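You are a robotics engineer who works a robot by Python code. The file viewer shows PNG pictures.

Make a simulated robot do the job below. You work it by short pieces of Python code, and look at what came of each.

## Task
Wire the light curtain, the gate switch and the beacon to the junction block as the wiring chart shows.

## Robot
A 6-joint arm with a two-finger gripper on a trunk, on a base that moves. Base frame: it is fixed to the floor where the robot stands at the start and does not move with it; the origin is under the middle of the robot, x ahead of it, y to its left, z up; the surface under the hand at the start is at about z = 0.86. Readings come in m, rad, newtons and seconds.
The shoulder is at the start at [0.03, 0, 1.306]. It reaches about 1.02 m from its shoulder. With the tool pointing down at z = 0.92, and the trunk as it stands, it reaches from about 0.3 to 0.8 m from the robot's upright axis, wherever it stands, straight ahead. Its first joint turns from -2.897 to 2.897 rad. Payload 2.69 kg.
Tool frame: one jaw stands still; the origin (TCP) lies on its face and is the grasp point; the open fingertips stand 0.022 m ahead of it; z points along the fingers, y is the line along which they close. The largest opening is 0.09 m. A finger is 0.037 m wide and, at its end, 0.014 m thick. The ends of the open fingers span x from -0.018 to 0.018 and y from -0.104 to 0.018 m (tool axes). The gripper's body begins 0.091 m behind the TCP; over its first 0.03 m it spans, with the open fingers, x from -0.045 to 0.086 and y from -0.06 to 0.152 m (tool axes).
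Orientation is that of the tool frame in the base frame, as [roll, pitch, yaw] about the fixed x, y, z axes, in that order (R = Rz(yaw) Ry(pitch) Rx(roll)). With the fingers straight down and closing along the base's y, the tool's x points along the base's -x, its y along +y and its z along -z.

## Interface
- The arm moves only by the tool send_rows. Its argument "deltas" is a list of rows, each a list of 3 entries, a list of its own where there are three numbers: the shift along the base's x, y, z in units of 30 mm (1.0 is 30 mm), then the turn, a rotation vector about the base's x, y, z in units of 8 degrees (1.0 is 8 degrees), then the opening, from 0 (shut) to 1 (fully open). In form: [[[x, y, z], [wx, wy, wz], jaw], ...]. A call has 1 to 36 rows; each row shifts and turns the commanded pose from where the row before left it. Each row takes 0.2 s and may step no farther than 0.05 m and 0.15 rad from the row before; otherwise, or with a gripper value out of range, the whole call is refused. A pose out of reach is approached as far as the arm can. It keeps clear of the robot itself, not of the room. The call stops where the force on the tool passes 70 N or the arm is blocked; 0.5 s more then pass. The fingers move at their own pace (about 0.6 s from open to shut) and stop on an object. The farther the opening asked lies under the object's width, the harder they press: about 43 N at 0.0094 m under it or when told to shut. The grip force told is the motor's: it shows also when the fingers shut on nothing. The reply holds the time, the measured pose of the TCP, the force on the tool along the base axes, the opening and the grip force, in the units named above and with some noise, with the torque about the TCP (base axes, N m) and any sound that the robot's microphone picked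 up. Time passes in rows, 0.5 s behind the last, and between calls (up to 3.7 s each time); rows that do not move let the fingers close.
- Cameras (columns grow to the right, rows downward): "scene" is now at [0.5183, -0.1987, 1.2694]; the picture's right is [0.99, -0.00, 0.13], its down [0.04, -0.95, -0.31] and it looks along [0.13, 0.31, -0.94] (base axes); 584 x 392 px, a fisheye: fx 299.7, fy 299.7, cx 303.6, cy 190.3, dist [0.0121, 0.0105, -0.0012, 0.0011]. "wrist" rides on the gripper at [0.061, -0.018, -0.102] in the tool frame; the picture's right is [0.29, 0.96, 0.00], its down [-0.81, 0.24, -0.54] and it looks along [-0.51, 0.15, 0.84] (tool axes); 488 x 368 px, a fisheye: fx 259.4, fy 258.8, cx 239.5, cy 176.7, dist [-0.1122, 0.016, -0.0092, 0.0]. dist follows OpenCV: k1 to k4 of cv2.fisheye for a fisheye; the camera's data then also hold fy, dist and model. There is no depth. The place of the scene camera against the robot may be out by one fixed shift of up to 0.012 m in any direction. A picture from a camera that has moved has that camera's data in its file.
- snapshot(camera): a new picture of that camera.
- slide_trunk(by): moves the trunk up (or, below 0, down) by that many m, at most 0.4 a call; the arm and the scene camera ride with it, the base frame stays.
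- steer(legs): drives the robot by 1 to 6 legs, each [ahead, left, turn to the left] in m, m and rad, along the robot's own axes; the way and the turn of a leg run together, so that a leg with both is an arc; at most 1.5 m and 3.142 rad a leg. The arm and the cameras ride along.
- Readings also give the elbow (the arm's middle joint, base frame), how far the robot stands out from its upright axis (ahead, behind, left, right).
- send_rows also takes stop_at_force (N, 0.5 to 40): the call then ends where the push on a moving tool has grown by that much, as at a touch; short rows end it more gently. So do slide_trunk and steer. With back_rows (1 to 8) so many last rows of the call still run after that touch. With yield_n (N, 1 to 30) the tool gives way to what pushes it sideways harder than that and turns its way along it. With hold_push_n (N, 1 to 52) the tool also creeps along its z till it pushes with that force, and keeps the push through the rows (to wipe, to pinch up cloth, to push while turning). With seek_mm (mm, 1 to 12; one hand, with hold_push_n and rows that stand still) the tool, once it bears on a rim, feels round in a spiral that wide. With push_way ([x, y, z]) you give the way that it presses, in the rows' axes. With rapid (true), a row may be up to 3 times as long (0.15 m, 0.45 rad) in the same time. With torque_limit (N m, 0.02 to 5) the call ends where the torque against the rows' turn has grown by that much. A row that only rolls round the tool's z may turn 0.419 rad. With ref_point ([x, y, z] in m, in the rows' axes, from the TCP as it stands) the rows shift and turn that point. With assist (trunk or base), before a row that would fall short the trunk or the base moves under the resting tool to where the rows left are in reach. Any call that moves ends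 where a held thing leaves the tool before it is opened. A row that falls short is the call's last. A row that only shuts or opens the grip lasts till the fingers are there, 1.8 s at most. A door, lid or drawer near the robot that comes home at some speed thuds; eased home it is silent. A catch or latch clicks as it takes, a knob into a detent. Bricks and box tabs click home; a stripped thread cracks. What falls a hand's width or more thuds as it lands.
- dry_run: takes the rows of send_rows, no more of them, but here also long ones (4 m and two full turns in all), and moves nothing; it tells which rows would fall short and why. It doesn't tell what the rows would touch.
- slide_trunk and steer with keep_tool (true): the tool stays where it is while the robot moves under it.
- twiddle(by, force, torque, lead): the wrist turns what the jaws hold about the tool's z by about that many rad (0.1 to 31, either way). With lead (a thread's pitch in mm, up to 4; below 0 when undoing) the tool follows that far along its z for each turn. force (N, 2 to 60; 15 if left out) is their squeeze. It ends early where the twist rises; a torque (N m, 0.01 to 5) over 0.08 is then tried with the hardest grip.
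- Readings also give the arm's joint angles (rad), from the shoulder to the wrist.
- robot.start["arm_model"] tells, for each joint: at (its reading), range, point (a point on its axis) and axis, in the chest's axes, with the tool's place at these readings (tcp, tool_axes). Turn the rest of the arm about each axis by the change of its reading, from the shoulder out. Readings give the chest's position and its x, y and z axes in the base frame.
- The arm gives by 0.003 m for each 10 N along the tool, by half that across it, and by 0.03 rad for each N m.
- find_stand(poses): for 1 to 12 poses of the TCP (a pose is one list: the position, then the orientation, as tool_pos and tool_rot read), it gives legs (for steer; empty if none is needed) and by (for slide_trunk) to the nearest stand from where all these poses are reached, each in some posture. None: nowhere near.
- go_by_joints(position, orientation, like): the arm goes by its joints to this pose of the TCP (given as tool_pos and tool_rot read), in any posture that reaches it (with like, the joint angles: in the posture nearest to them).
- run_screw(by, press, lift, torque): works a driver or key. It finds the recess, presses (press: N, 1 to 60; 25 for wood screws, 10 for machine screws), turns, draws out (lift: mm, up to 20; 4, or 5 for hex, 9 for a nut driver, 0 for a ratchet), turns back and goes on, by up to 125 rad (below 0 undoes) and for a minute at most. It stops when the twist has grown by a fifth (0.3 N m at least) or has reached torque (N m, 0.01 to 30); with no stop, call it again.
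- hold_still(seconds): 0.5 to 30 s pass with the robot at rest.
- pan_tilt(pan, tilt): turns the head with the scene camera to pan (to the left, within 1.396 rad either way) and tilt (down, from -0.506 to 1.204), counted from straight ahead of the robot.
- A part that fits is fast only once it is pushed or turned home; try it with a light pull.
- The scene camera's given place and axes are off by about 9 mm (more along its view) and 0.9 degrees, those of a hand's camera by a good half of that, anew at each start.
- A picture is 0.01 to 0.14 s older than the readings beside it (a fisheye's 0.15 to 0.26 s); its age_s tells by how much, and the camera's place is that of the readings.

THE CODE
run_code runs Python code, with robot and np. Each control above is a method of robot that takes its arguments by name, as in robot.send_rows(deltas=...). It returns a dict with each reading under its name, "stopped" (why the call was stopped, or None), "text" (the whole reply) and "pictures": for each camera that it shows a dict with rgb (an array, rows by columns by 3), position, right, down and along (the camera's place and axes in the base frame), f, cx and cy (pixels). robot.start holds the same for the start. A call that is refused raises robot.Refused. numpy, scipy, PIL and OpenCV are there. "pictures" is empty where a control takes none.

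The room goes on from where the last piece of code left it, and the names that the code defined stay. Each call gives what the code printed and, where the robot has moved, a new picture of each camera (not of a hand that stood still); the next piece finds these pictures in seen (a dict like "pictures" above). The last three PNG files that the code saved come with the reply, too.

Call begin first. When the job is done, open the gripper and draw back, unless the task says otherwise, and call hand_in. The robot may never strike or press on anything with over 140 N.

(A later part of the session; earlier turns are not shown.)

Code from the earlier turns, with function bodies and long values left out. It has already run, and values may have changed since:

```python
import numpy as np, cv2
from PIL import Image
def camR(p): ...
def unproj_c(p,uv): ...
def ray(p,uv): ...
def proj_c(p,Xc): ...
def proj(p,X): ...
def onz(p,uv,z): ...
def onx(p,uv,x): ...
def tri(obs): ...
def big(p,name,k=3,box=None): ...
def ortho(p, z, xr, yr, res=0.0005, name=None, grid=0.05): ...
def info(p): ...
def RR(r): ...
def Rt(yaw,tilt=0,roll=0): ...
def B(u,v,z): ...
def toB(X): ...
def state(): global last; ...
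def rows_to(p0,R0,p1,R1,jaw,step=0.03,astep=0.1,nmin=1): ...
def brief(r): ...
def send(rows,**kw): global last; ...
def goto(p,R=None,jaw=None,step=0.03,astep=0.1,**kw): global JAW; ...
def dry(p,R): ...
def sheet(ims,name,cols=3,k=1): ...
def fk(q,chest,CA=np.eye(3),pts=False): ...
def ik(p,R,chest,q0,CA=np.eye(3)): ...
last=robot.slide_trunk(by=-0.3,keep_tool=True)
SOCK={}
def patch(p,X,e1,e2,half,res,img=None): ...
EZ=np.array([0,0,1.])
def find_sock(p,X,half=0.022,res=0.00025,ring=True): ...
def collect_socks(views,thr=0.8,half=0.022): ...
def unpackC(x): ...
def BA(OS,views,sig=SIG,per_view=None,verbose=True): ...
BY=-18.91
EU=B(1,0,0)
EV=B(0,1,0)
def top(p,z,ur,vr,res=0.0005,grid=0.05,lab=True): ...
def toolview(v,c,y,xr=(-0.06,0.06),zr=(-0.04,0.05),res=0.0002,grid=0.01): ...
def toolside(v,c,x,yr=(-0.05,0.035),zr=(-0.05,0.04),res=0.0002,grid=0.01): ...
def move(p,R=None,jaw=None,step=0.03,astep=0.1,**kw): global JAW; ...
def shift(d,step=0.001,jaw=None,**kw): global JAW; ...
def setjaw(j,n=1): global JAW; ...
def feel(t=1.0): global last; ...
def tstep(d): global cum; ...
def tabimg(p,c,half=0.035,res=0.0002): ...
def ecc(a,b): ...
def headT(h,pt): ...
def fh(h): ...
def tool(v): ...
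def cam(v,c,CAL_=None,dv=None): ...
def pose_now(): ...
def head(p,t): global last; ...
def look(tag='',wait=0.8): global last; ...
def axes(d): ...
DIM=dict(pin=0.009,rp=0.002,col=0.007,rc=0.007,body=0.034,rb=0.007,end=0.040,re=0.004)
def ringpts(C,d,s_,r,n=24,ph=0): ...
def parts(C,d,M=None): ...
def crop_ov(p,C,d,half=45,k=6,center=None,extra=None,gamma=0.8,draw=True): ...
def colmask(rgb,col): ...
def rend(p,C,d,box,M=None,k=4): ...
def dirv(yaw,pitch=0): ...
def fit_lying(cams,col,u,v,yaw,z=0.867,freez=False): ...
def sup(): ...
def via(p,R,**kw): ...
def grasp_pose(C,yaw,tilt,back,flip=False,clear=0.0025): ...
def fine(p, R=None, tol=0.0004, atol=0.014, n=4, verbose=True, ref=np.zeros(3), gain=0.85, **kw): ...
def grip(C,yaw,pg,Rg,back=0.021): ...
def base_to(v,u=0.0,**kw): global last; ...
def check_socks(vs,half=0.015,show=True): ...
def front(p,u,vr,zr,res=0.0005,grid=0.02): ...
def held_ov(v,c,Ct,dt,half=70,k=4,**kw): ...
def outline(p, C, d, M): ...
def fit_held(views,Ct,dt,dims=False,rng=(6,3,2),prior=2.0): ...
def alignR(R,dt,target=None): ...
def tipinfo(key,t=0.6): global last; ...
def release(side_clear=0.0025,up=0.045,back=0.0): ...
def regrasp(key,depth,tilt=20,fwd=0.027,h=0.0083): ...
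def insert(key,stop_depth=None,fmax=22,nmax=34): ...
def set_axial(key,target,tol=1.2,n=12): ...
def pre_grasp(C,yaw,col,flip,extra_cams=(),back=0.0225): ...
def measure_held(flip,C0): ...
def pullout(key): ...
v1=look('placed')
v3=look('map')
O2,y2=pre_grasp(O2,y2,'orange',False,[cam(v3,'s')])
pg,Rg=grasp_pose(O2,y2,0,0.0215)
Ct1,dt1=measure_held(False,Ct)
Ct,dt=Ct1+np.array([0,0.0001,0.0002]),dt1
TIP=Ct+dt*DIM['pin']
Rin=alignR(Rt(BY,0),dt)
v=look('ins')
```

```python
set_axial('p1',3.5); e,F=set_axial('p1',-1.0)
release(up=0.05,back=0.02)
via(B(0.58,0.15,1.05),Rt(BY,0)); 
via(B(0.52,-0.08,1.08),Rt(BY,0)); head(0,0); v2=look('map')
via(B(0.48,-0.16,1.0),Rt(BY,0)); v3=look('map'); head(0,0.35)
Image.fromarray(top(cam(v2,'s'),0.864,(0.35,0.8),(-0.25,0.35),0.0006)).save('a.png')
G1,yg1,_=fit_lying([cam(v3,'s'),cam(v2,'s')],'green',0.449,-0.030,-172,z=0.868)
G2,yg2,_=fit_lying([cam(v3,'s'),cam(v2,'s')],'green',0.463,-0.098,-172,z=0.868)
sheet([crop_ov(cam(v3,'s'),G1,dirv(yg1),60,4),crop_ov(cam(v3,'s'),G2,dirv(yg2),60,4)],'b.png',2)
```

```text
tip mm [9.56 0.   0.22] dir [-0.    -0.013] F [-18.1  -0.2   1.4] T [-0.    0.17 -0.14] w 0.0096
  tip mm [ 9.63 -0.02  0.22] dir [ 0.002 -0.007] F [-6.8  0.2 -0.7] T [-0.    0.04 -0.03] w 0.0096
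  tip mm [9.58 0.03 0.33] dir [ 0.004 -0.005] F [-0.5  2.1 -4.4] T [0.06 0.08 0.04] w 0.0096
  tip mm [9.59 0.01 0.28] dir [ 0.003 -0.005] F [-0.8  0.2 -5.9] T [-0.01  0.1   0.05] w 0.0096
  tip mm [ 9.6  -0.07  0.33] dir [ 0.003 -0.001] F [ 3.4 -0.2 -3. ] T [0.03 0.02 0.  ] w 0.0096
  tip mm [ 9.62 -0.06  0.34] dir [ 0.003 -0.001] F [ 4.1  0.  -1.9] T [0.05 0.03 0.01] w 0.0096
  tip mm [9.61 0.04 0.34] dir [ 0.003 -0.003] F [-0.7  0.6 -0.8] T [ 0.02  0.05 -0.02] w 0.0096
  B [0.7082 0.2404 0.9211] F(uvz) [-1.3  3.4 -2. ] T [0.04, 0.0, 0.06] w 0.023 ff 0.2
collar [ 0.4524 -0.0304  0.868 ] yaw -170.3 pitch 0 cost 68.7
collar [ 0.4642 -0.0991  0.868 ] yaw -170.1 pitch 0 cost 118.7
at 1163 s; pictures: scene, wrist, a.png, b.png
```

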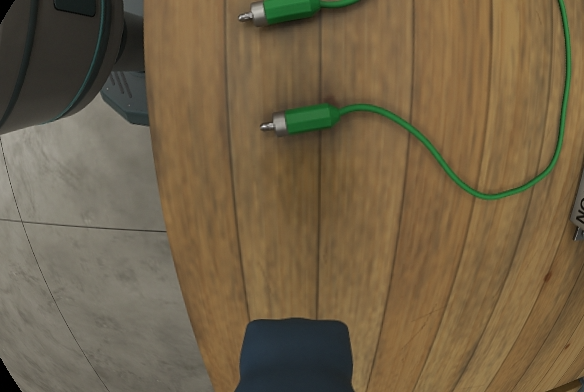

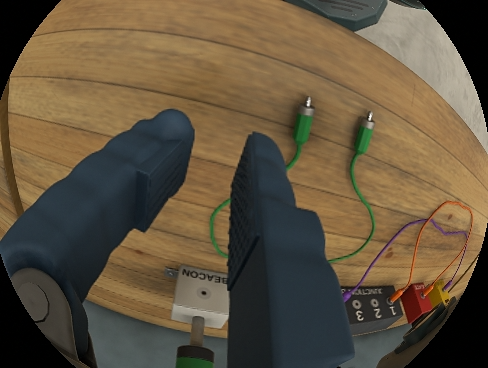

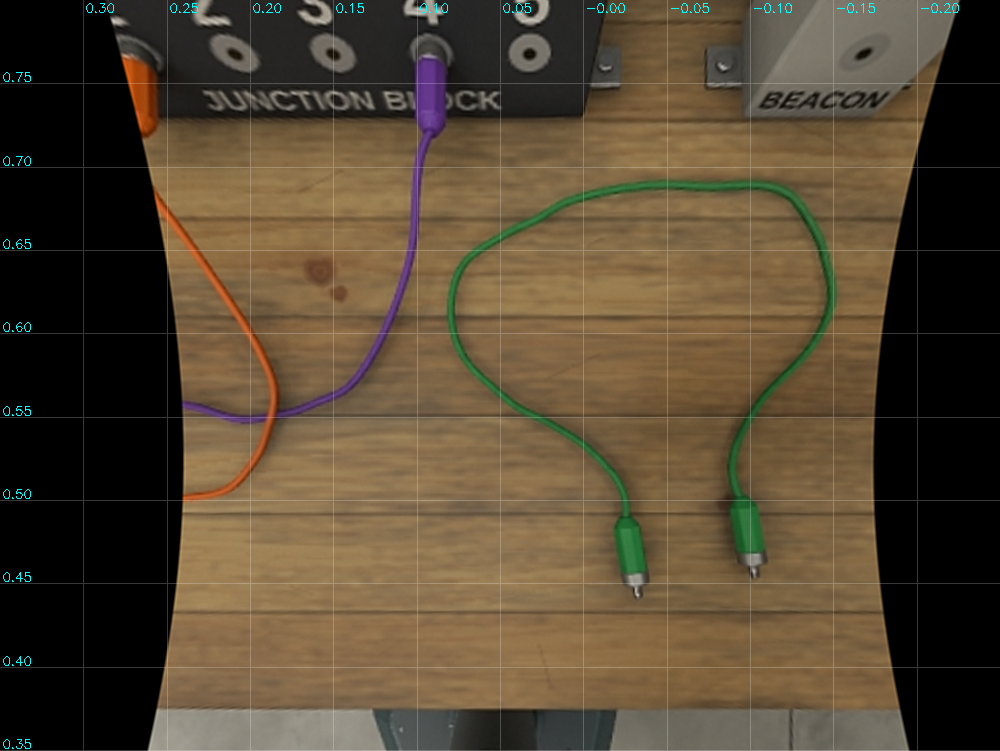

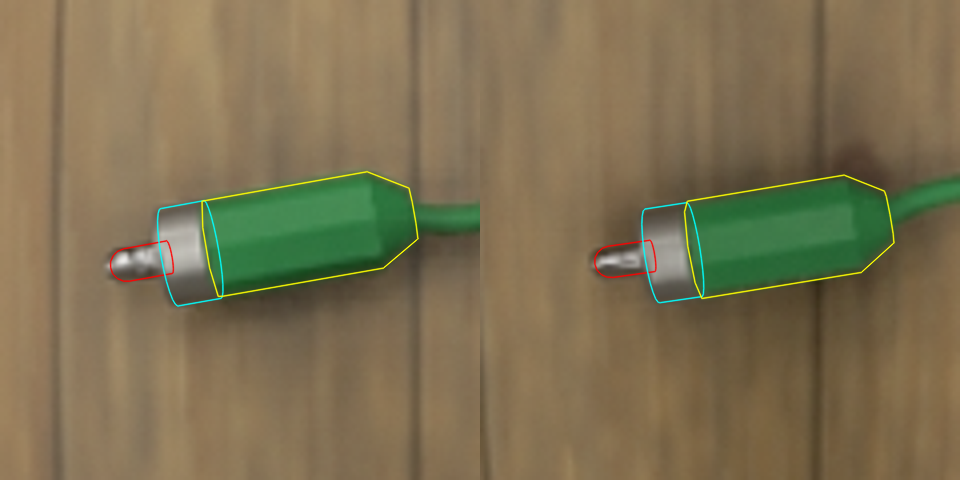

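```python
base_to(-0.02,keep_tool=True)
G1,yg1=pre_grasp(G1,yg1,'green',True,[cam(v3,'s')])
def grip(C,yaw,pg,Rg,back=0.021):
    fine(pg+[0,0,0.003],Rg,stop_at_force=5,n=3)
    r=shift([0,0,-0.0055],0.0005,stop_at_force=3); p,R=feel()
    gap=-(R.T@(C-back*dirv(yaw)-p))[1]-DIM['rb']
    shift(-Rg[:,1]*(gap-0.0003)+[0,0,-0.0004],0.001); p,R=feel(0.5); Ct=R.T@(C-p); dt=R.T@dirv(yaw); print('collar in tool',Ct,'dir',dt)
    for j in (0.19,0.13,0.0):
        setjaw(j); feel(0.5)
    return Ct,dt
pg,Rg=grasp_pose(G1,yg1,0,0.0215,flip=True)
Ct,dt=grip(G1,yg1,pg,Rg)
shift([0,0,0.005],0.001); feel()
if last['grip_width']>0.009:
    shift([0,0,0.03],0.004); feel(0.5)
```

```text
None [-0.0104, -0.0235, -0.001] t=1165.5 pos=[0.4023, -0.308, 1.0] rot=[3.139, -0.008, 2.81] F=[0.1, 0.2, 0.5] T=[0.0, -0.01, -0.02] w=0.023 ff=0.1 stop=None
fine 3 err mm [ 0.22 -0.43  0.43] mrad [ 2.5 -0.6  0.1]
[0.333, 0.288, 0.0, 2.087, -0.003, 0.764, -0.171]
collar [ 0.4524 -0.0303  0.868 ] yaw -170.3 pitch 0 cost 251.1
fine 2 err mm [ 0.05 -0.28 -0.27] mrad [ 2.5 -0.4 -0.7]
STOPPED: stopped in row 11: the force on the tool changed by as much as was asked; the commanded pose now lies on the row's line, as far along as the tool got
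  B [ 0.4728 -0.0173  0.8821] F(uvz) [ 0.4 -0.5  1.2] T [0.01, -0.05, 0.0] w 0.0249 ff 0.1
  B [ 0.4729 -0.0186  0.882 ] F(uvz) [-0.5  0.2  0.8] T [-0.01, 0.0, -0.01] w 0.0249 ff 0.2
collar in tool [ 0.0222 -0.0079  0.0141] dir [1.     0.0009 0.0008]
  B [ 0.473  -0.0189  0.8821] F(uvz) [-0.2  0.7  0.4] T [-0.02, -0.05, 0.03] w 0.017 ff 0.0
  B [ 0.4729 -0.0185  0.8822] F(uvz) [-0.2  0.   0.2] T [-0.01, 0.0, -0.04] w 0.0129 ff 4.5
  B [ 0.473  -0.019   0.8821] F(uvz) [-0.7  0.7  0.2] T [-0.01, 0.0, 0.01] w 0.0116 ff 33.5
  B [ 0.473  -0.0194  0.8857] F(uvz) [-0.2  0.3  0. ] T [-0.03, -0.02, 0.0] w 0.0116 ff 33.6
  B [ 0.4724 -0.0185  0.9163] F(uvz) [-0.4  0.3  0.3] T [0.01, 0.01, -0.03] w 0.0116 ff 34.0
at 1190 s; pictures: scene, wrist, a.png
```

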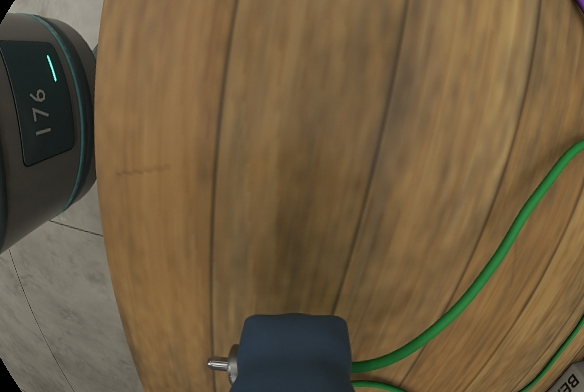

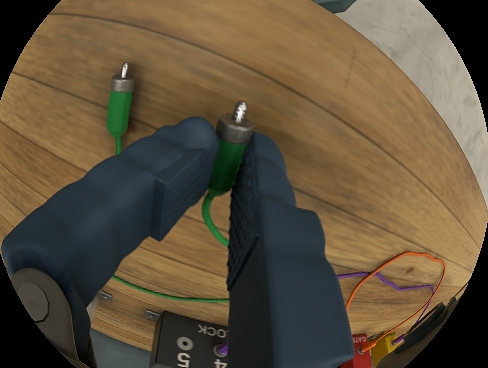

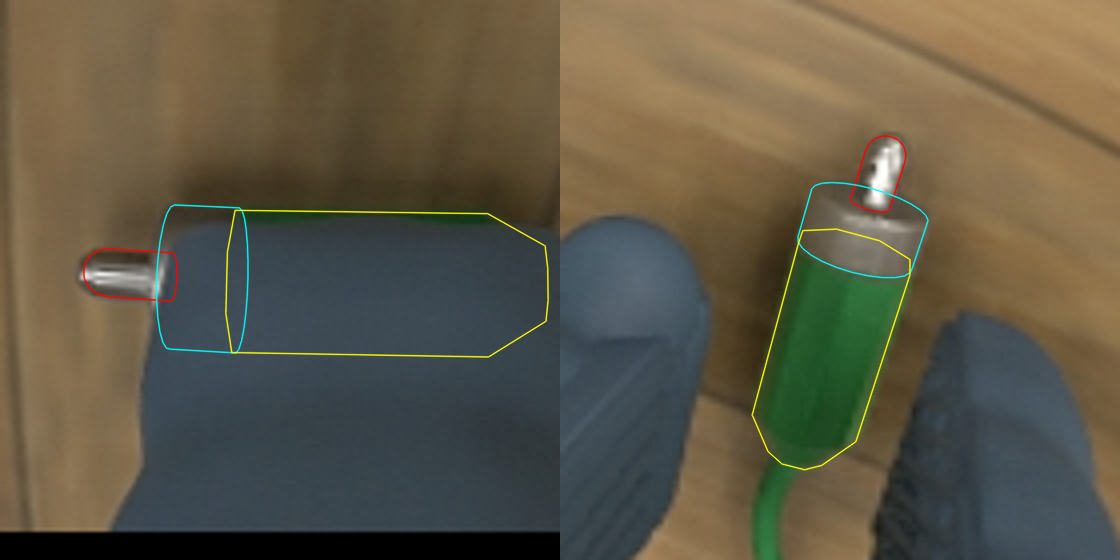

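```python
via(B(0.47,0.0,1.05),Rt(BY+30,0),step=0.012,astep=0.06)
via(B(0.50,0.03,1.18),Rt(BY+100,0),step=0.012,astep=0.06); v1=look('carry')
via(B(0.58,0.10,1.17),Rt(BY+165,0),step=0.012,astep=0.06); v2=look('carry')
via(B(0.645,0.135,1.04),Rt(BY+178,0),step=0.01,astep=0.06); v3=look('carry'); print(v3['q'],v3['r']['grip_width'])
sheet([x['w']['rgb'] for x in(v1,v2,v3)]+[x['s']['rgb'] for x in(v1,v2,v3)],'a.png',3)
```

```text
[0.094, 0.578, 0.0, 1.222, 0.003, 1.335, -2.869] 0.0116
at 1208 s; pictures: scene, wrist, a.png
```

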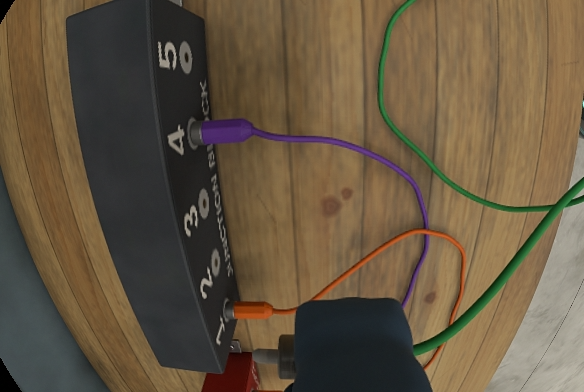

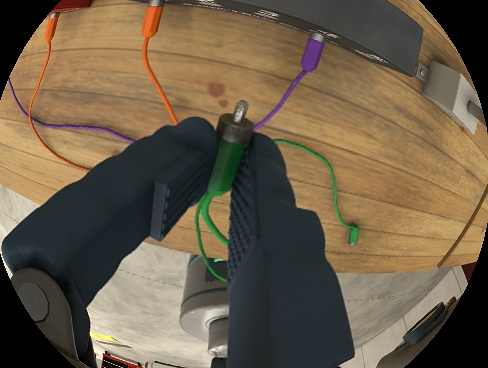

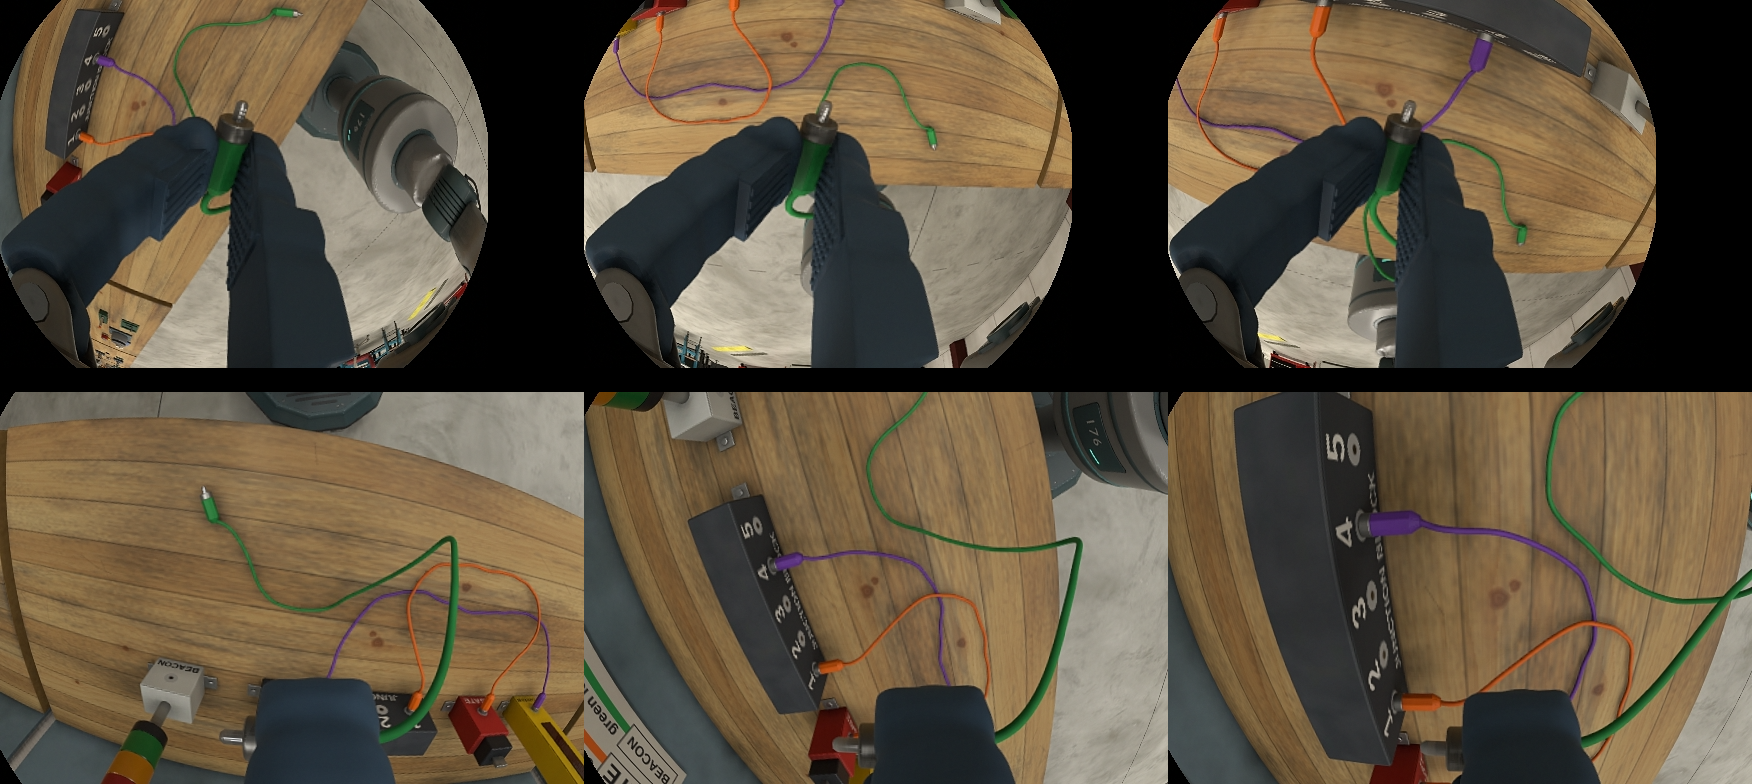

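```python
via(B(0.665,0.130,0.945),Rt(BY+179.9,0),step=0.008,astep=0.06,stop_at_force=5)
Ct1,dt1=measure_held(True,Ct)
Ct,dt=Ct1+np.array([0,-0.0007,0.0004]),dt1; TIP=Ct+dt*DIM['pin']
Rin=alignR(Rt(BY+180,0),dt)
via(SOCK['p3']-EU*0.014-Rin@TIP,Rin,step=0.005,stop_at_force=4)
fine(SOCK['p3']-0.008*EU,Rin,ref=TIP,atol=0.012,stop_at_force=4,n=3)
v=look('pre'); print(v['q']); sheet([held_ov(v,c,Ct,dt,60,4,gamma=0.7,extra=[ringpts(SOCK['p3'],EU,0,r_,25) for r_ in(0.0028,0.0105)]) for c in 's'],'a.png',1)
```

```text
n [33, 37, 36, 39] rms 0.45 collar [23.06 -6.38 13.51] dir [ 1.    -0.    -0.005] tip [32.7  -6.38 13.46] {'rp': np.float64(2.62), 'rc': np.float64(7.83), 'pin': np.float64(9.64)}
fine 3 err mm [-0.19 -0.43 -0.37] mrad [ 4.2 -1.   2.5]
[0.119, 0.78, 0.0, 1.189, -0.003, 1.178, -2.927]
at 1225 s; pictures: scene, wrist, h.png, a.png
```

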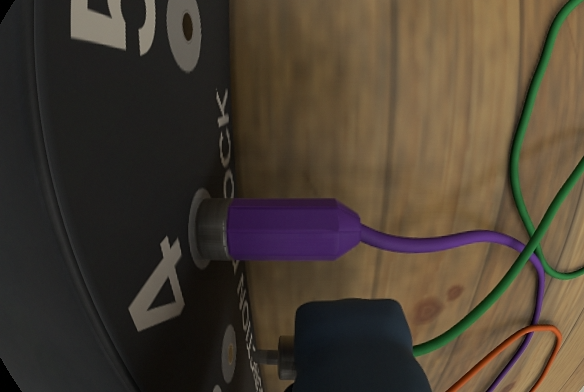

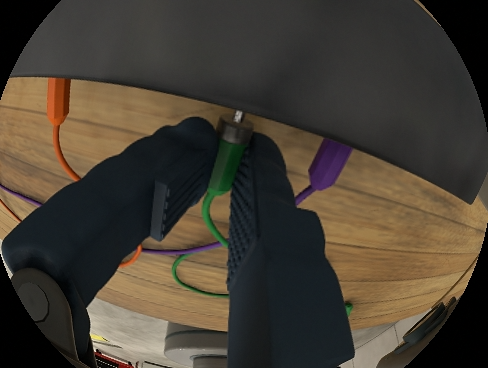

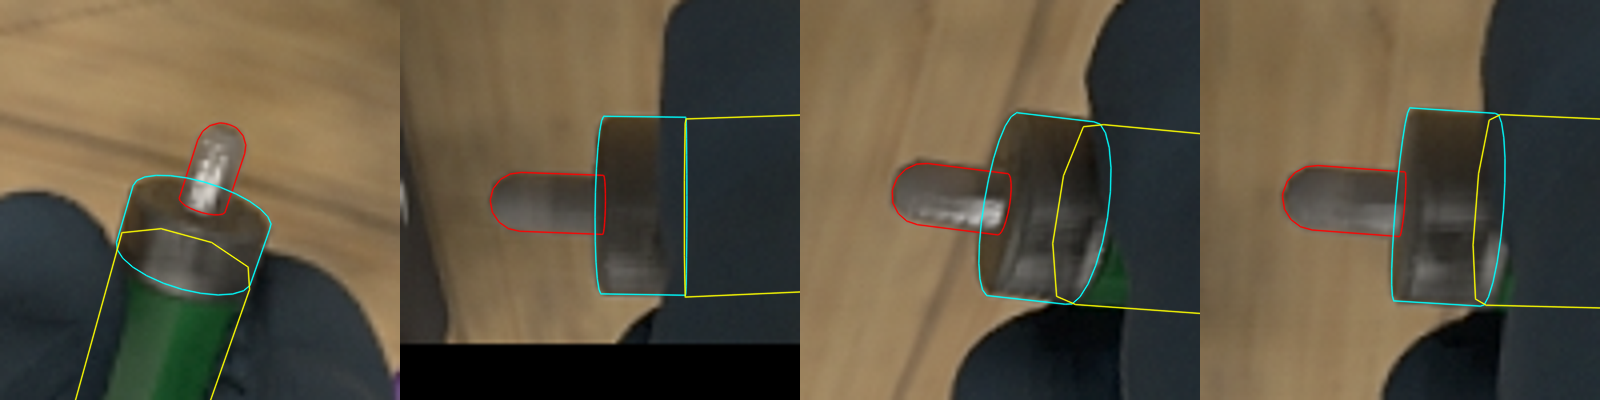

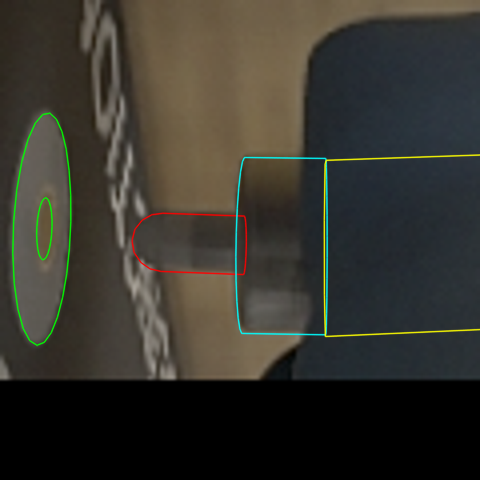

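```python
e,F=insert('p3',stop_depth=0.0058,fmax=17)
if e[0]>0.005:
    e,F=set_axial('p3',-0.5); DEP=e[0]
    release(up=0.06,back=0.008)
    via(B(0.58,0.14,1.03),Rin)
    via(B(0.55,0.14,1.04),Rt(BY+90,0)); via(B(0.58,0.11,1.02),Rt(BY,20))
    v2=look('fix')
    via(B(0.66,0.14,0.97),Rt(BY,20)); v3=look('fix')
    Cf=SOCK['p3']+EU*(DEP-DIM['pin'])
    sheet([crop_ov(cam(v2,'s'),Cf,EU,80,3),crop_ov(cam(v3,'w'),Cf,EU,80,3)],'a.png',2)
```

```text
fine 1 err mm [0.13 0.12 0.02] mrad [0. 0. 0.]
  tip mm [-2.33 -0.12 -0.02] dir [-0.002 -0.001] F [-0.3 -0.6  0.3] T [-0.02 -0.02 -0.02] w 0.0116
  tip mm [-1.45 -0.25 -0.57] dir [ 0.002 -0.003] F [-0.2  0.3 -0.4] T [-0.04  0.01  0.  ] w 0.0116
  tip mm [-0.2 -1.2 -0. ] dir [ 0.002 -0.003] F [0.8 0.2 0.2] T [-0.01 -0.01  0.  ] w 0.0116
  tip mm [-0.12 -0.21 -0.39] dir [ 0.002 -0.003] F [-0.3  0.2  0.1] T [0.03 0.01 0.02] w 0.0116
  tip mm [ 0.07 -0.16  0.09] dir [ 0.002 -0.003] F [-0.1  0.9  0. ] T [-0.07 -0.04  0.  ] w 0.0116
  tip mm [1.69 0.25 0.02] dir [ 0.003 -0.003] F [-2.3  0.2  1.4] T [-0.01 -0.    0.02] w 0.0116
  tip mm [ 2.89  0.25 -0.03] dir [ 0.003 -0.004] F [-5.3 -0.   2.6] T [0.02 0.01 0.05] w 0.0116
  tip mm [3.68 0.23 0.06] dir [ 0.003 -0.006] F [-5.3 -1.   0.1] T [0.01 0.07 0.04] w 0.0116
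  tip mm [3.61 0.2  0.07] dir [ 0.003 -0.006] F [-4.6  0.4 -0.3] T [-0.03  0.04  0.07] w 0.0116
  tip mm [3.91 0.23 0.01] dir [ 0.003 -0.007] F [-7.2  0.5  0.5] T [-0.03  0.09  0.02] w 0.0116
  tip mm [ 4.23  0.22 -0.01] dir [ 0.003 -0.006] F [-8.1 -0.   1.3] T [ 0.01 -0.01  0.02] w 0.0116
  tip mm [5.03 0.23 0.01] dir [ 0.004 -0.008] F [-10.5  -0.8   2.2] T [0.02 0.05 0.08] w 0.0116
  tip mm [ 5.3   0.22 -0.03] dir [ 0.004 -0.009] F [-10.5  -1.3   2.7] T [0.01 0.11 0.07] w 0.0116
  tip mm [5.35 0.22 0.04] dir [ 0.006 -0.011] F [-9.9  1.1 -0.1] T [0.02 0.13 0.14] w 0.0116
  tip mm [ 5.81  0.24 -0.02] dir [ 0.006 -0.013] F [-13.2   1.4   0.3] T [0.04 0.14 0.15] w 0.0116
  tip mm [5.81 0.24 0.08] dir [ 0.006 -0.013] F [-12.1   1.4  -0.1] T [-0.01  0.15  0.16] w 0.0116
  tip mm [5.83 0.15 0.04] dir [ 0.006 -0.009] F [-7.4  2.  -0.7] T [0.01 0.11 0.12] w 0.0116
  tip mm [5.8  0.19 0.05] dir [ 0.005 -0.006] F [-4.9  1.5 -0.2] T [0.02 0.11 0.08] w 0.0116
  tip mm [5.81 0.2  0.03] dir [ 0.003 -0.005] F [-1.6  0.2 -1.7] T [-0.03  0.05  0.04] w 0.0116
  B [0.7035 0.1266 0.9206] F(uvz) [ 0.7 -0.1  0.4] T [0.0, 0.0, 0.0] w 0.0235 ff 0.0
at 1272 s; pictures: scene, wrist, a.png
```

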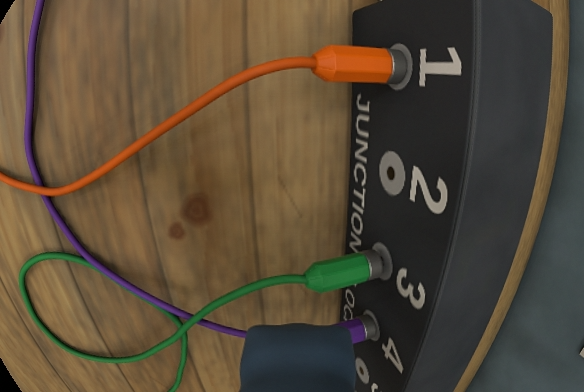

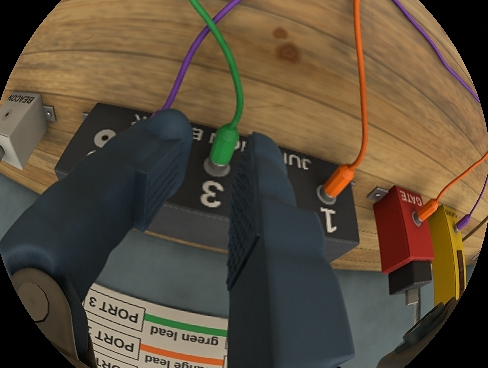

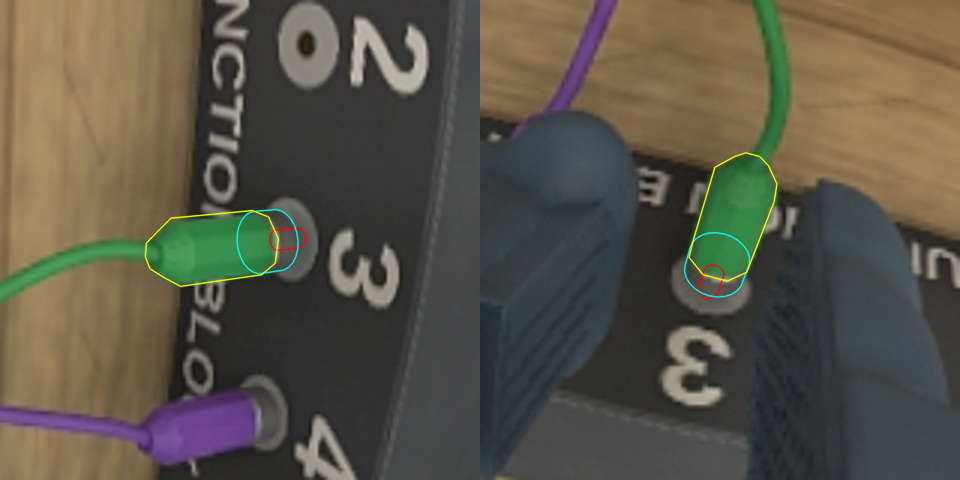

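```python
def regrasp(key,depth,tilt=20,fwd=0.027,h=0.0083,jaw=0.28,side=0.003):
    Cf=SOCK[key]+EU*(depth-DIM['pin']); R=Rt(BY,tilt)
    pg=Cf-EU*fwd+EZ*h+EV*0.0072
    via(pg+EV*side+EZ*0.042-EU*0.004,R,jaw=jaw); fine(pg+EV*side+EZ*0.032-EU*0.002,R,atol=0.01,n=4)
    p,_=pose_now(); r=shift(pg+EV*side-p,0.0015,stop_at_force=3)
    feel(0.6)
    if r['stopped']: return None,None
    fine(pg+EV*0.0004,None,stop_at_force=4,n=3); feel(0.6)
    for j in (0.19,0.13,0.0):
        setjaw(j); p,R=feel(0.6)
    return R.T@(Cf-p),R.T@EU
Ct,dt=regrasp('p3',DEP,jaw=0.22,side=0.0022); print(Ct,dt)
v=look('regrip'); big(v['w'],'a.png',2)
```

```text
fine 4 err mm [ 0.5   0.21 -0.12] mrad [ 0.7 -4.3  0.8]
  B [0.6994 0.1454 0.9125] F(uvz) [-0.4  0.8 -0.5] T [0.04, 0.0, 0.0] w 0.0197 ff 0.0
fine 3 err mm [ 0.24  0.07 -0.21] mrad [0. 0. 0.]
  B [0.6996 0.1417 0.9136] F(uvz) [ 0.7  0.2 -0.4] T [-0.02, 0.01, 0.0] w 0.0197 ff 0.1
  B [0.6994 0.1418 0.9131] F(uvz) [ 0.5 -0.5 -0.4] T [0.0, -0.03, -0.03] w 0.0167 ff 0.0
  B [0.6996 0.1418 0.9136] F(uvz) [-0.3 -1.  -0.3] T [0.02, 0.0, -0.01] w 0.0147 ff 13.0
  B [0.6995 0.1417 0.9134] F(uvz) [-0.2 -0.6  0.5] T [0.0, -0.03, 0.01] w 0.0137 ff 42.2
[-0.0227 -0.0074  0.0172] [-0.939   0.0018  0.344 ]
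at 1292 s; pictures: scene, wrist, a.png
```

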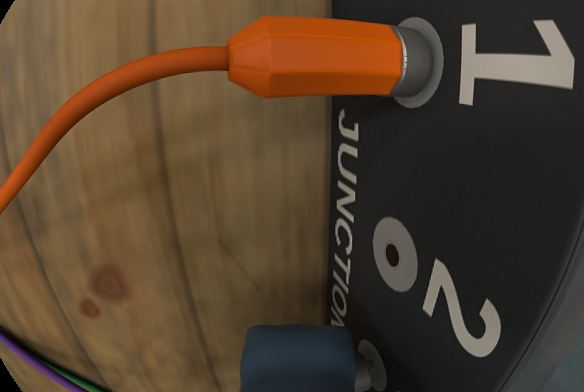

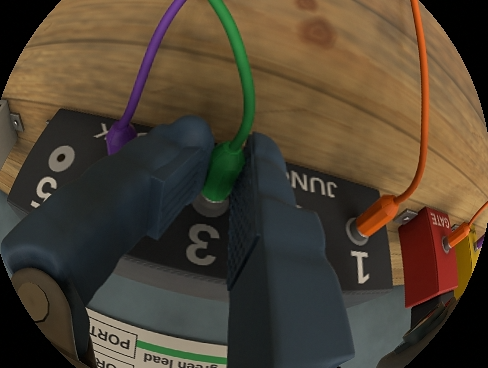

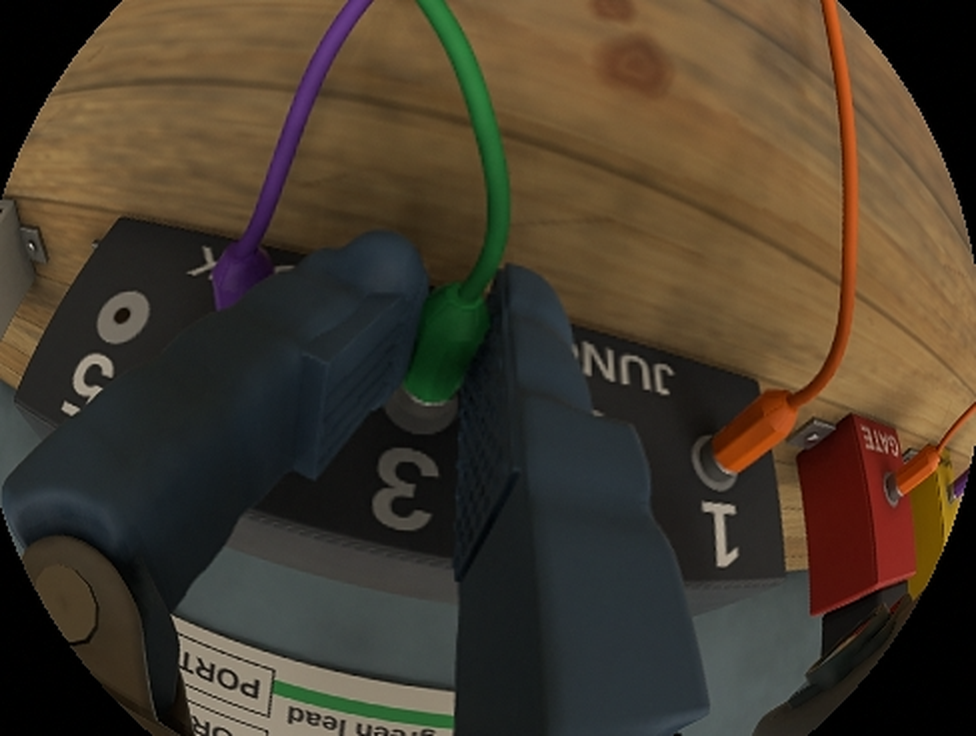

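```python
TIP=Ct+dt*DIM['pin']; e,F=pullout('p3')
if e[0]<-0.001:
    Rin=alignR(Rt(BY,20),dt); shift(-EU*0.012+EZ*0.006,0.004,stop_at_force=4); shift(EZ*0.05-EU*0.01,0.006)
    via(B(0.64,0.04,1.08),Rin,step=0.012); v1=look('carry')
    via(B(0.64,-0.13,1.08),Rin,step=0.012); v2=look('carry')
    via(SOCK['bea']-EU*0.04+EZ*0.05-Rin@TIP,Rin,step=0.01)
    via(SOCK['bea']-EU*0.02-Rin@TIP,Rin,step=0.008,stop_at_force=5)
    fine(SOCK['bea']-0.010*EU,Rin,ref=TIP,atol=0.01,stop_at_force=4,n=3)
    v=look('pre'); print(v['q'])
    sheet([held_ov(v,c,Ct,dt,60,4,gamma=0.7,extra=[ringpts(SOCK['bea'],EU,0,r_,25) for r_ in(0.0028,0.0105)]) for c in 'ws']+[v2['s']['rgb']],'a.png',3)
```

```text
tip mm [ 5.88  0.   -0.07] dir [-0. -0.] F [ 0.1 -1.1  1. ] T [ 0.03 -0.08 -0.01] w 0.0137
  tip mm [ 5.88 -0.06 -0.02] dir [ 0.001 -0.001] F [ 3.4 -0.4 -0.4] T [-0.02 -0.01  0.03] w 0.0137
  tip mm [ 5.03 -0.13  0.01] dir [ 0.003 -0.   ] F [ 4.7  2.  -0.7] T [ 0.03 -0.01  0.11] w 0.0137
  tip mm [ 3.97 -0.09 -0.01] dir [0.002 0.002] F [ 2.2 -0.2  0.4] T [-0.01 -0.03  0.07] w 0.0137
  tip mm [ 1.79 -0.19  0.04] dir [ 0.003 -0.003] F [-1.   1.8 -0.7] T [0.03 0.04 0.06] w 0.0137
  tip mm [ 1.07 -0.29  0.11] dir [ 0.004 -0.003] F [1.6 2.4 1. ] T [0.04 0.07 0.13] w 0.0137
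  tip mm [-0.01 -0.61 -0.11] dir [ 0.001 -0.001] F [-0.5 -0.1 -0.5] T [-0.01 -0.    0.02] w 0.0137
  tip mm [-0.93 -0.39 -0.02] dir [ 0.001 -0.001] F [ 0.1 -0.1 -0.2] T [0.01 0.03 0.01] w 0.0137
  tip mm [-1.91 -0.31  0.48] dir [ 0.001 -0.001] F [0.9 0.2 0. ] T [ 0.01 -0.01  0.  ] w 0.0137
  tip mm [-2.98 -1.2  -0.02] dir [ 0.001 -0.001] F [ 0.3  1.  -0.1] T [0.01 0.01 0.  ] w 0.0137
fine 1 err mm [ 0.29 -0.16  0.02] mrad [-0.3 -1.2 -0.5]
[0.525, 0.576, 0.0, 1.621, 0.12, 0.599, -0.284]
at 1324 s; pictures: scene, wrist, a.png
```

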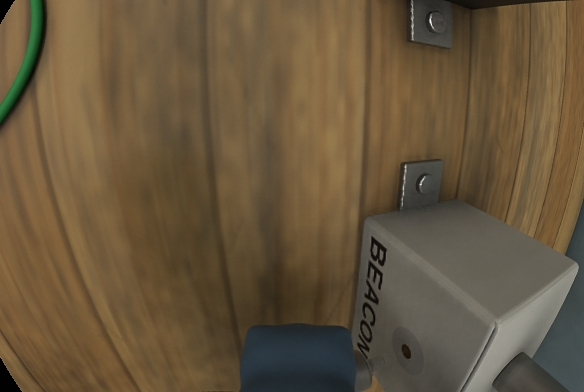

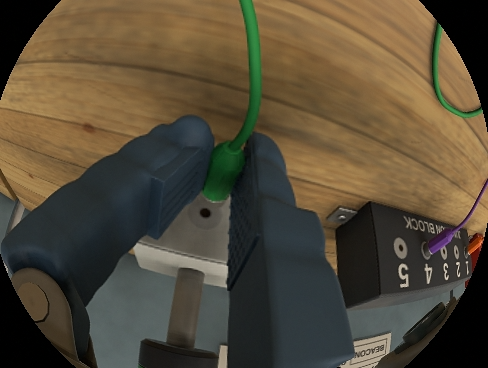

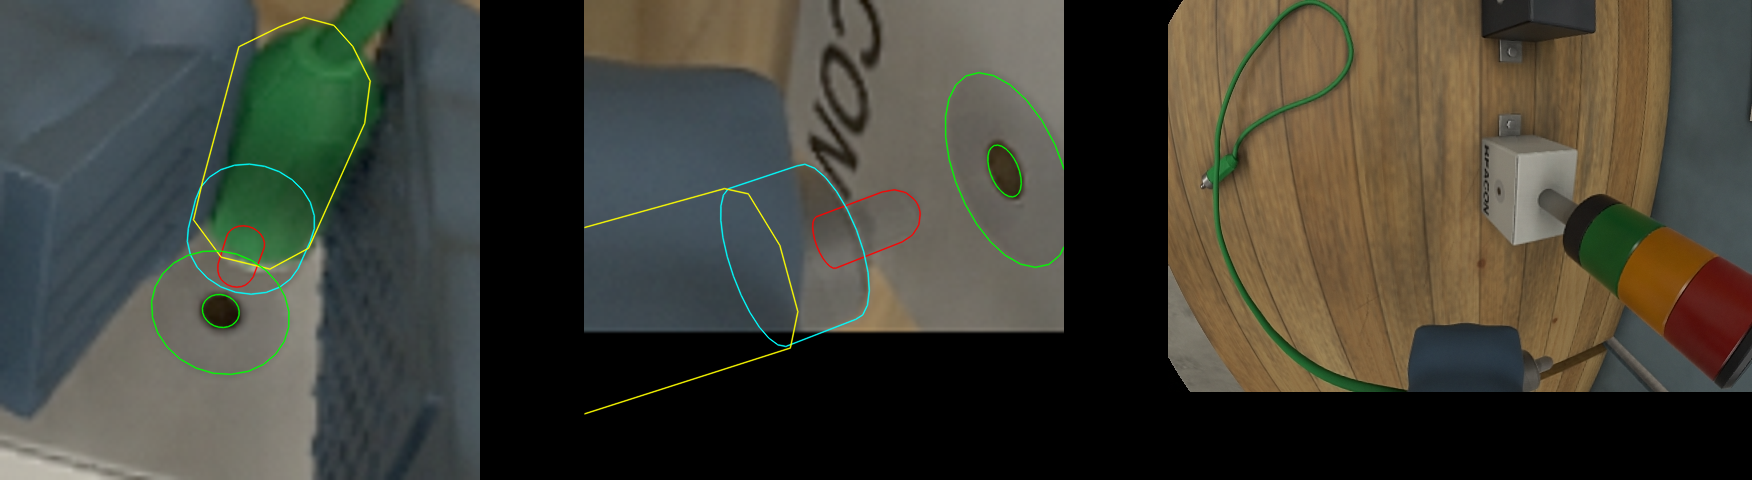

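```python
e,F=insert('bea',fmax=18)
v=look('ins'); sheet([held_ov(v,c,Ct,dt,60,4,gamma=0.7) for c in 'ws'],'a.png',2)
if e[0]>0.0088:
    set_axial('bea',3.5); e,F=set_axial('bea',-1.0)
    if e[0]>0.0088:
        release(up=0.04,back=0.025)
        via(B(0.60,-0.15,1.02),Rt(BY,10)); via(B(0.50,-0.18,1.08),Rt(BY,0)); head(0,0); v3=look('map'); head(0,0.35)
        Image.fromarray(top(cam(v3,'s'),0.864,(0.35,0.8),(-0.3,0.2),0.0006)).save('b.png')
```

```text
fine 2 err mm [0.03 0.25 0.12] mrad [0. 0. 0.]
  tip mm [-2.22 -0.25 -0.12] dir [ 0.    -0.001] F [ 0.2 -0.2  0.3] T [-0.01 -0.   -0.02] w 0.0137
  tip mm [-0.97  0.39  0.28] dir [ 0.    -0.001] F [-0.8 -0.5 -0.1] T [-0.02 -0.02  0.  ] w 0.0137
  tip mm [-1.72 -0.18  0.58] dir [ 0.    -0.001] F [0.3 0.1 0.6] T [ 0.04 -0.04 -0.01] w 0.0137
  tip mm [ 0.24  0.27 -0.32] dir [ 0.    -0.001] F [ 0.2 -0.5 -0.3] T [0.02 0.03 0.04] w 0.0137
  tip mm [ 0.24  0.27 -0.32] dir [ 0.    -0.001] F [-0.7  0.3 -1. ] T [ 0.01 -0.03  0.  ] w 0.0137
  tip mm [ 1.56 -0.21 -0.01] dir [-0.001  0.   ] F [-1.7 -1.3  1.2] T [-0.05 -0.04 -0.03] w 0.0137
  tip mm [ 1.55 -0.23  0.  ] dir [-0.001  0.   ] F [-0.6 -0.2  2.3] T [-0.03 -0.05 -0.07] w 0.0137
  tip mm [ 2.09 -0.2   0.04] dir [-0.002 -0.003] F [-2.7 -1.6 -0.5] T [ 0.01  0.06 -0.06] w 0.0137
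  tip mm [ 2.27 -0.21 -0.  ] dir [-0.001 -0.003] F [-2.5 -0.3 -0.3] T [ 0.03  0.04 -0.04] w 0.0137
  tip mm [ 3.19 -0.23 -0.02] dir [ 0.    -0.004] F [-4.7  0.3 -0.1] T [-0.03  0.01 -0.02] w 0.0137
  tip mm [ 3.19 -0.23 -0.02] dir [ 0.    -0.004] F [-4.3  0.1  0.2] T [ 0.02  0.04 -0.03] w 0.0137
  tip mm [ 4.28 -0.15 -0.04] dir [-0.003 -0.005] F [-6.7 -2.1  0.5] T [-0.    0.01 -0.12] w 0.0137
  tip mm [ 4.65 -0.22  0.02] dir [-0.003 -0.006] F [-7.8 -1.5  0.7] T [-0.03  0.08 -0.08] w 0.0137
  tip mm [ 4.75 -0.19  0.02] dir [-0.003 -0.006] F [-7.8 -2.2  1.2] T [-0.06  0.05 -0.13] w 0.0137
  tip mm [ 5.6  -0.19 -0.06] dir [-0.001 -0.008] F [-11.5   0.3   0.3] T [ 0.02  0.05 -0.11] w 0.0137
  tip mm [ 5.75 -0.24 -0.06] dir [-0.001 -0.008] F [-11.4   0.9   2. ] T [ 0.02  0.05 -0.07] w 0.0137
  tip mm [ 8.31 -0.22 -0.08] dir [-0.    -0.007] F [-8.7  1.7 -0.2] T [-0.    0.07 -0.06] w 0.0137
  tip mm [ 8.34 -0.3  -0.09] dir [-0.    -0.007] F [-8.3  0.5  0.7] T [-0.01  0.04 -0.03] w 0.0137
  >> heard: snap
  tip mm [ 9.47 -0.23 -0.11] dir [-0.002 -0.007] F [-8.2 -0.9  1.6] T [-0.03  0.03 -0.11] w 0.0137
  tip mm [ 9.59 -0.32 -0.06] dir [-0.    -0.007] F [-9.1  0.3  1. ] T [-0.    0.06 -0.06] w 0.0137
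  tip mm [ 9.88 -0.29 -0.13] dir [-0.    -0.008] F [-12.5   0.7   1.8] T [-0.02  0.05 -0.04] w 0.0137
  tip mm [ 9.89 -0.28 -0.08] dir [-0.    -0.009] F [-15.6   0.6   1.7] T [ 0.03  0.   -0.05] w 0.0137
  tip mm [ 9.89 -0.29 -0.18] dir [-0.001 -0.009] F [-15.3   0.3   2.9] T [-0.05 -0.01 -0.04] w 0.0137
  tip mm [ 9.94 -0.3  -0.17] dir [-0.    -0.012] F [-18.4   0.7   0.5] T [-0.03  0.11 -0.09] w 0.0137
  tip mm [ 9.94 -0.3  -0.18] dir [-0.    -0.012] F [-18.4  -0.7   0.9] T [ 0.02  0.11 -0.06] w 0.0137
  tip mm [ 9.96 -0.3  -0.21] dir [ 0.    -0.011] F [-15.5   0.7  -0.3] T [ 0.    0.05 -0.03] w 0.0137
  tip mm [ 9.99 -0.33 -0.15] dir [ 0.001 -0.008] F [-9.3  1.6 -0.9] T [ 0.02  0.02 -0.01] w 0.0137
  tip mm [ 9.97 -0.36 -0.13] dir [ 0.002 -0.006] F [-3.2  1.1 -1.7] T [-0.    0.03  0.04] w 0.0137
  tip mm [ 9.98 -0.33 -0.05] dir [ 0.003 -0.001] F [ 1.8  1.7 -0.1] T [-0.02  0.    0.09] w 0.0137
  tip mm [10.01 -0.32 -0.05] dir [ 0.003 -0.001] F [ 2.8  1.2 -0.5] T [0.02 0.03 0.05] w 0.0137
  tip mm [ 9.91 -0.35 -0.04] dir [ 0.003 -0.001] F [ 2.4  1.9 -1.4] T [0.03 0.01 0.08] w 0.0137
  tip mm [ 9.91 -0.35 -0.04] dir [ 0.003 -0.001] F [ 2.4  1.4 -0.8] T [0.03 0.01 0.06] w 0.0137
  tip mm [ 9.92 -0.35 -0.11] dir [ 0.003 -0.005] F [-1.4  1.9 -3.6] T [0.02 0.1  0.05] w 0.0137
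  B [ 0.7033 -0.1287  0.914 ] F(uvz) [0.4 0.9 0.4] T [0.01, -0.01, 0.02] w 0.0226 ff 0.1
at 1386 s; pictures: scene, wrist, a.png, b.png
```

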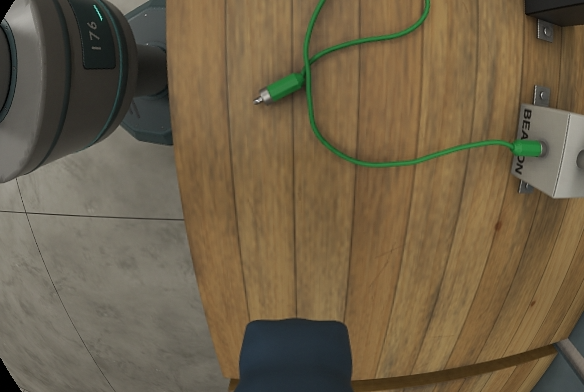

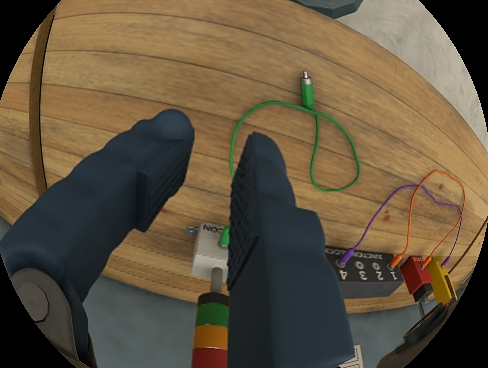

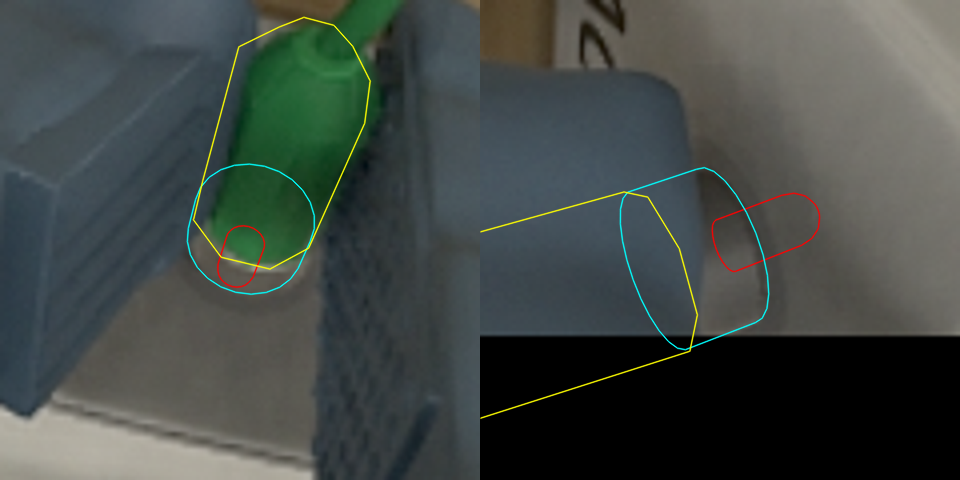

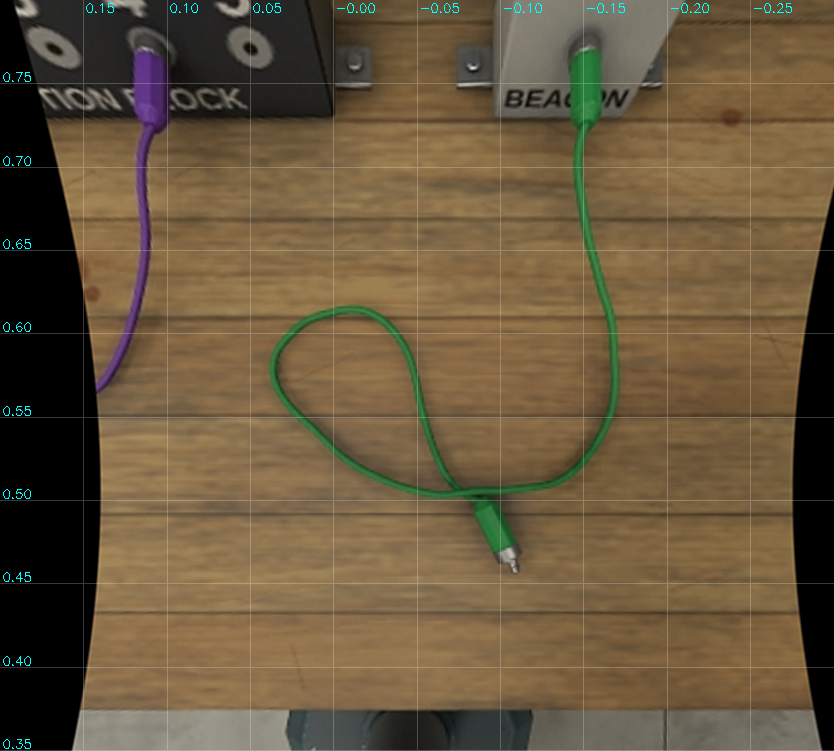

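```python
G2,yg2,_=fit_lying([cam(v3,'s'),cam(v3,'w')],'green',0.465,-0.105,-152,z=0.868)
via(B(0.47,-0.10,0.98),Rt(BY+20,0))
pg,Rg=grasp_pose(G2,yg2,0,0.002,flip=True)
via(pg+[0,0,0.05],Rg,jaw=0.27); fine(pg+[0,0,0.02],Rg,atol=0.01,n=3)
v=look('pre'); G2,yg2,_=fit_lying([cam(v3,'s'),cam(v,'w')],'green',*toB(G2)[:2],yg2,z=0.868)
pg,Rg=grasp_pose(G2,yg2,0,0.002,flip=True)
foot=[np.array([pg+Rg@np.array([x,y,0.020]) for x,y in((0.018,y0),(0.018,y1),(-0.018,y1),(-0.018,y0))]) for y0,y1 in((0,0.015),(-0.025,-0.043))]
sheet([crop_ov(cam(v,'w'),G2,dirv(yg2),80,4),crop_ov(cam(v3,'s'),G2,dirv(yg2),80,4,extra=foot)],'a.png',2)
```

```text
collar [ 0.4678 -0.1038  0.868 ] yaw -155.1 pitch 0 cost 408.3
fine 3 err mm [-0.49 -0.27 -0.44] mrad [-7.5 -2.5  5. ]
collar [ 0.4672 -0.1047  0.868 ] yaw -153.8 pitch 0 cost 771.8
at 1395 s; pictures: scene, wrist, a.png
```

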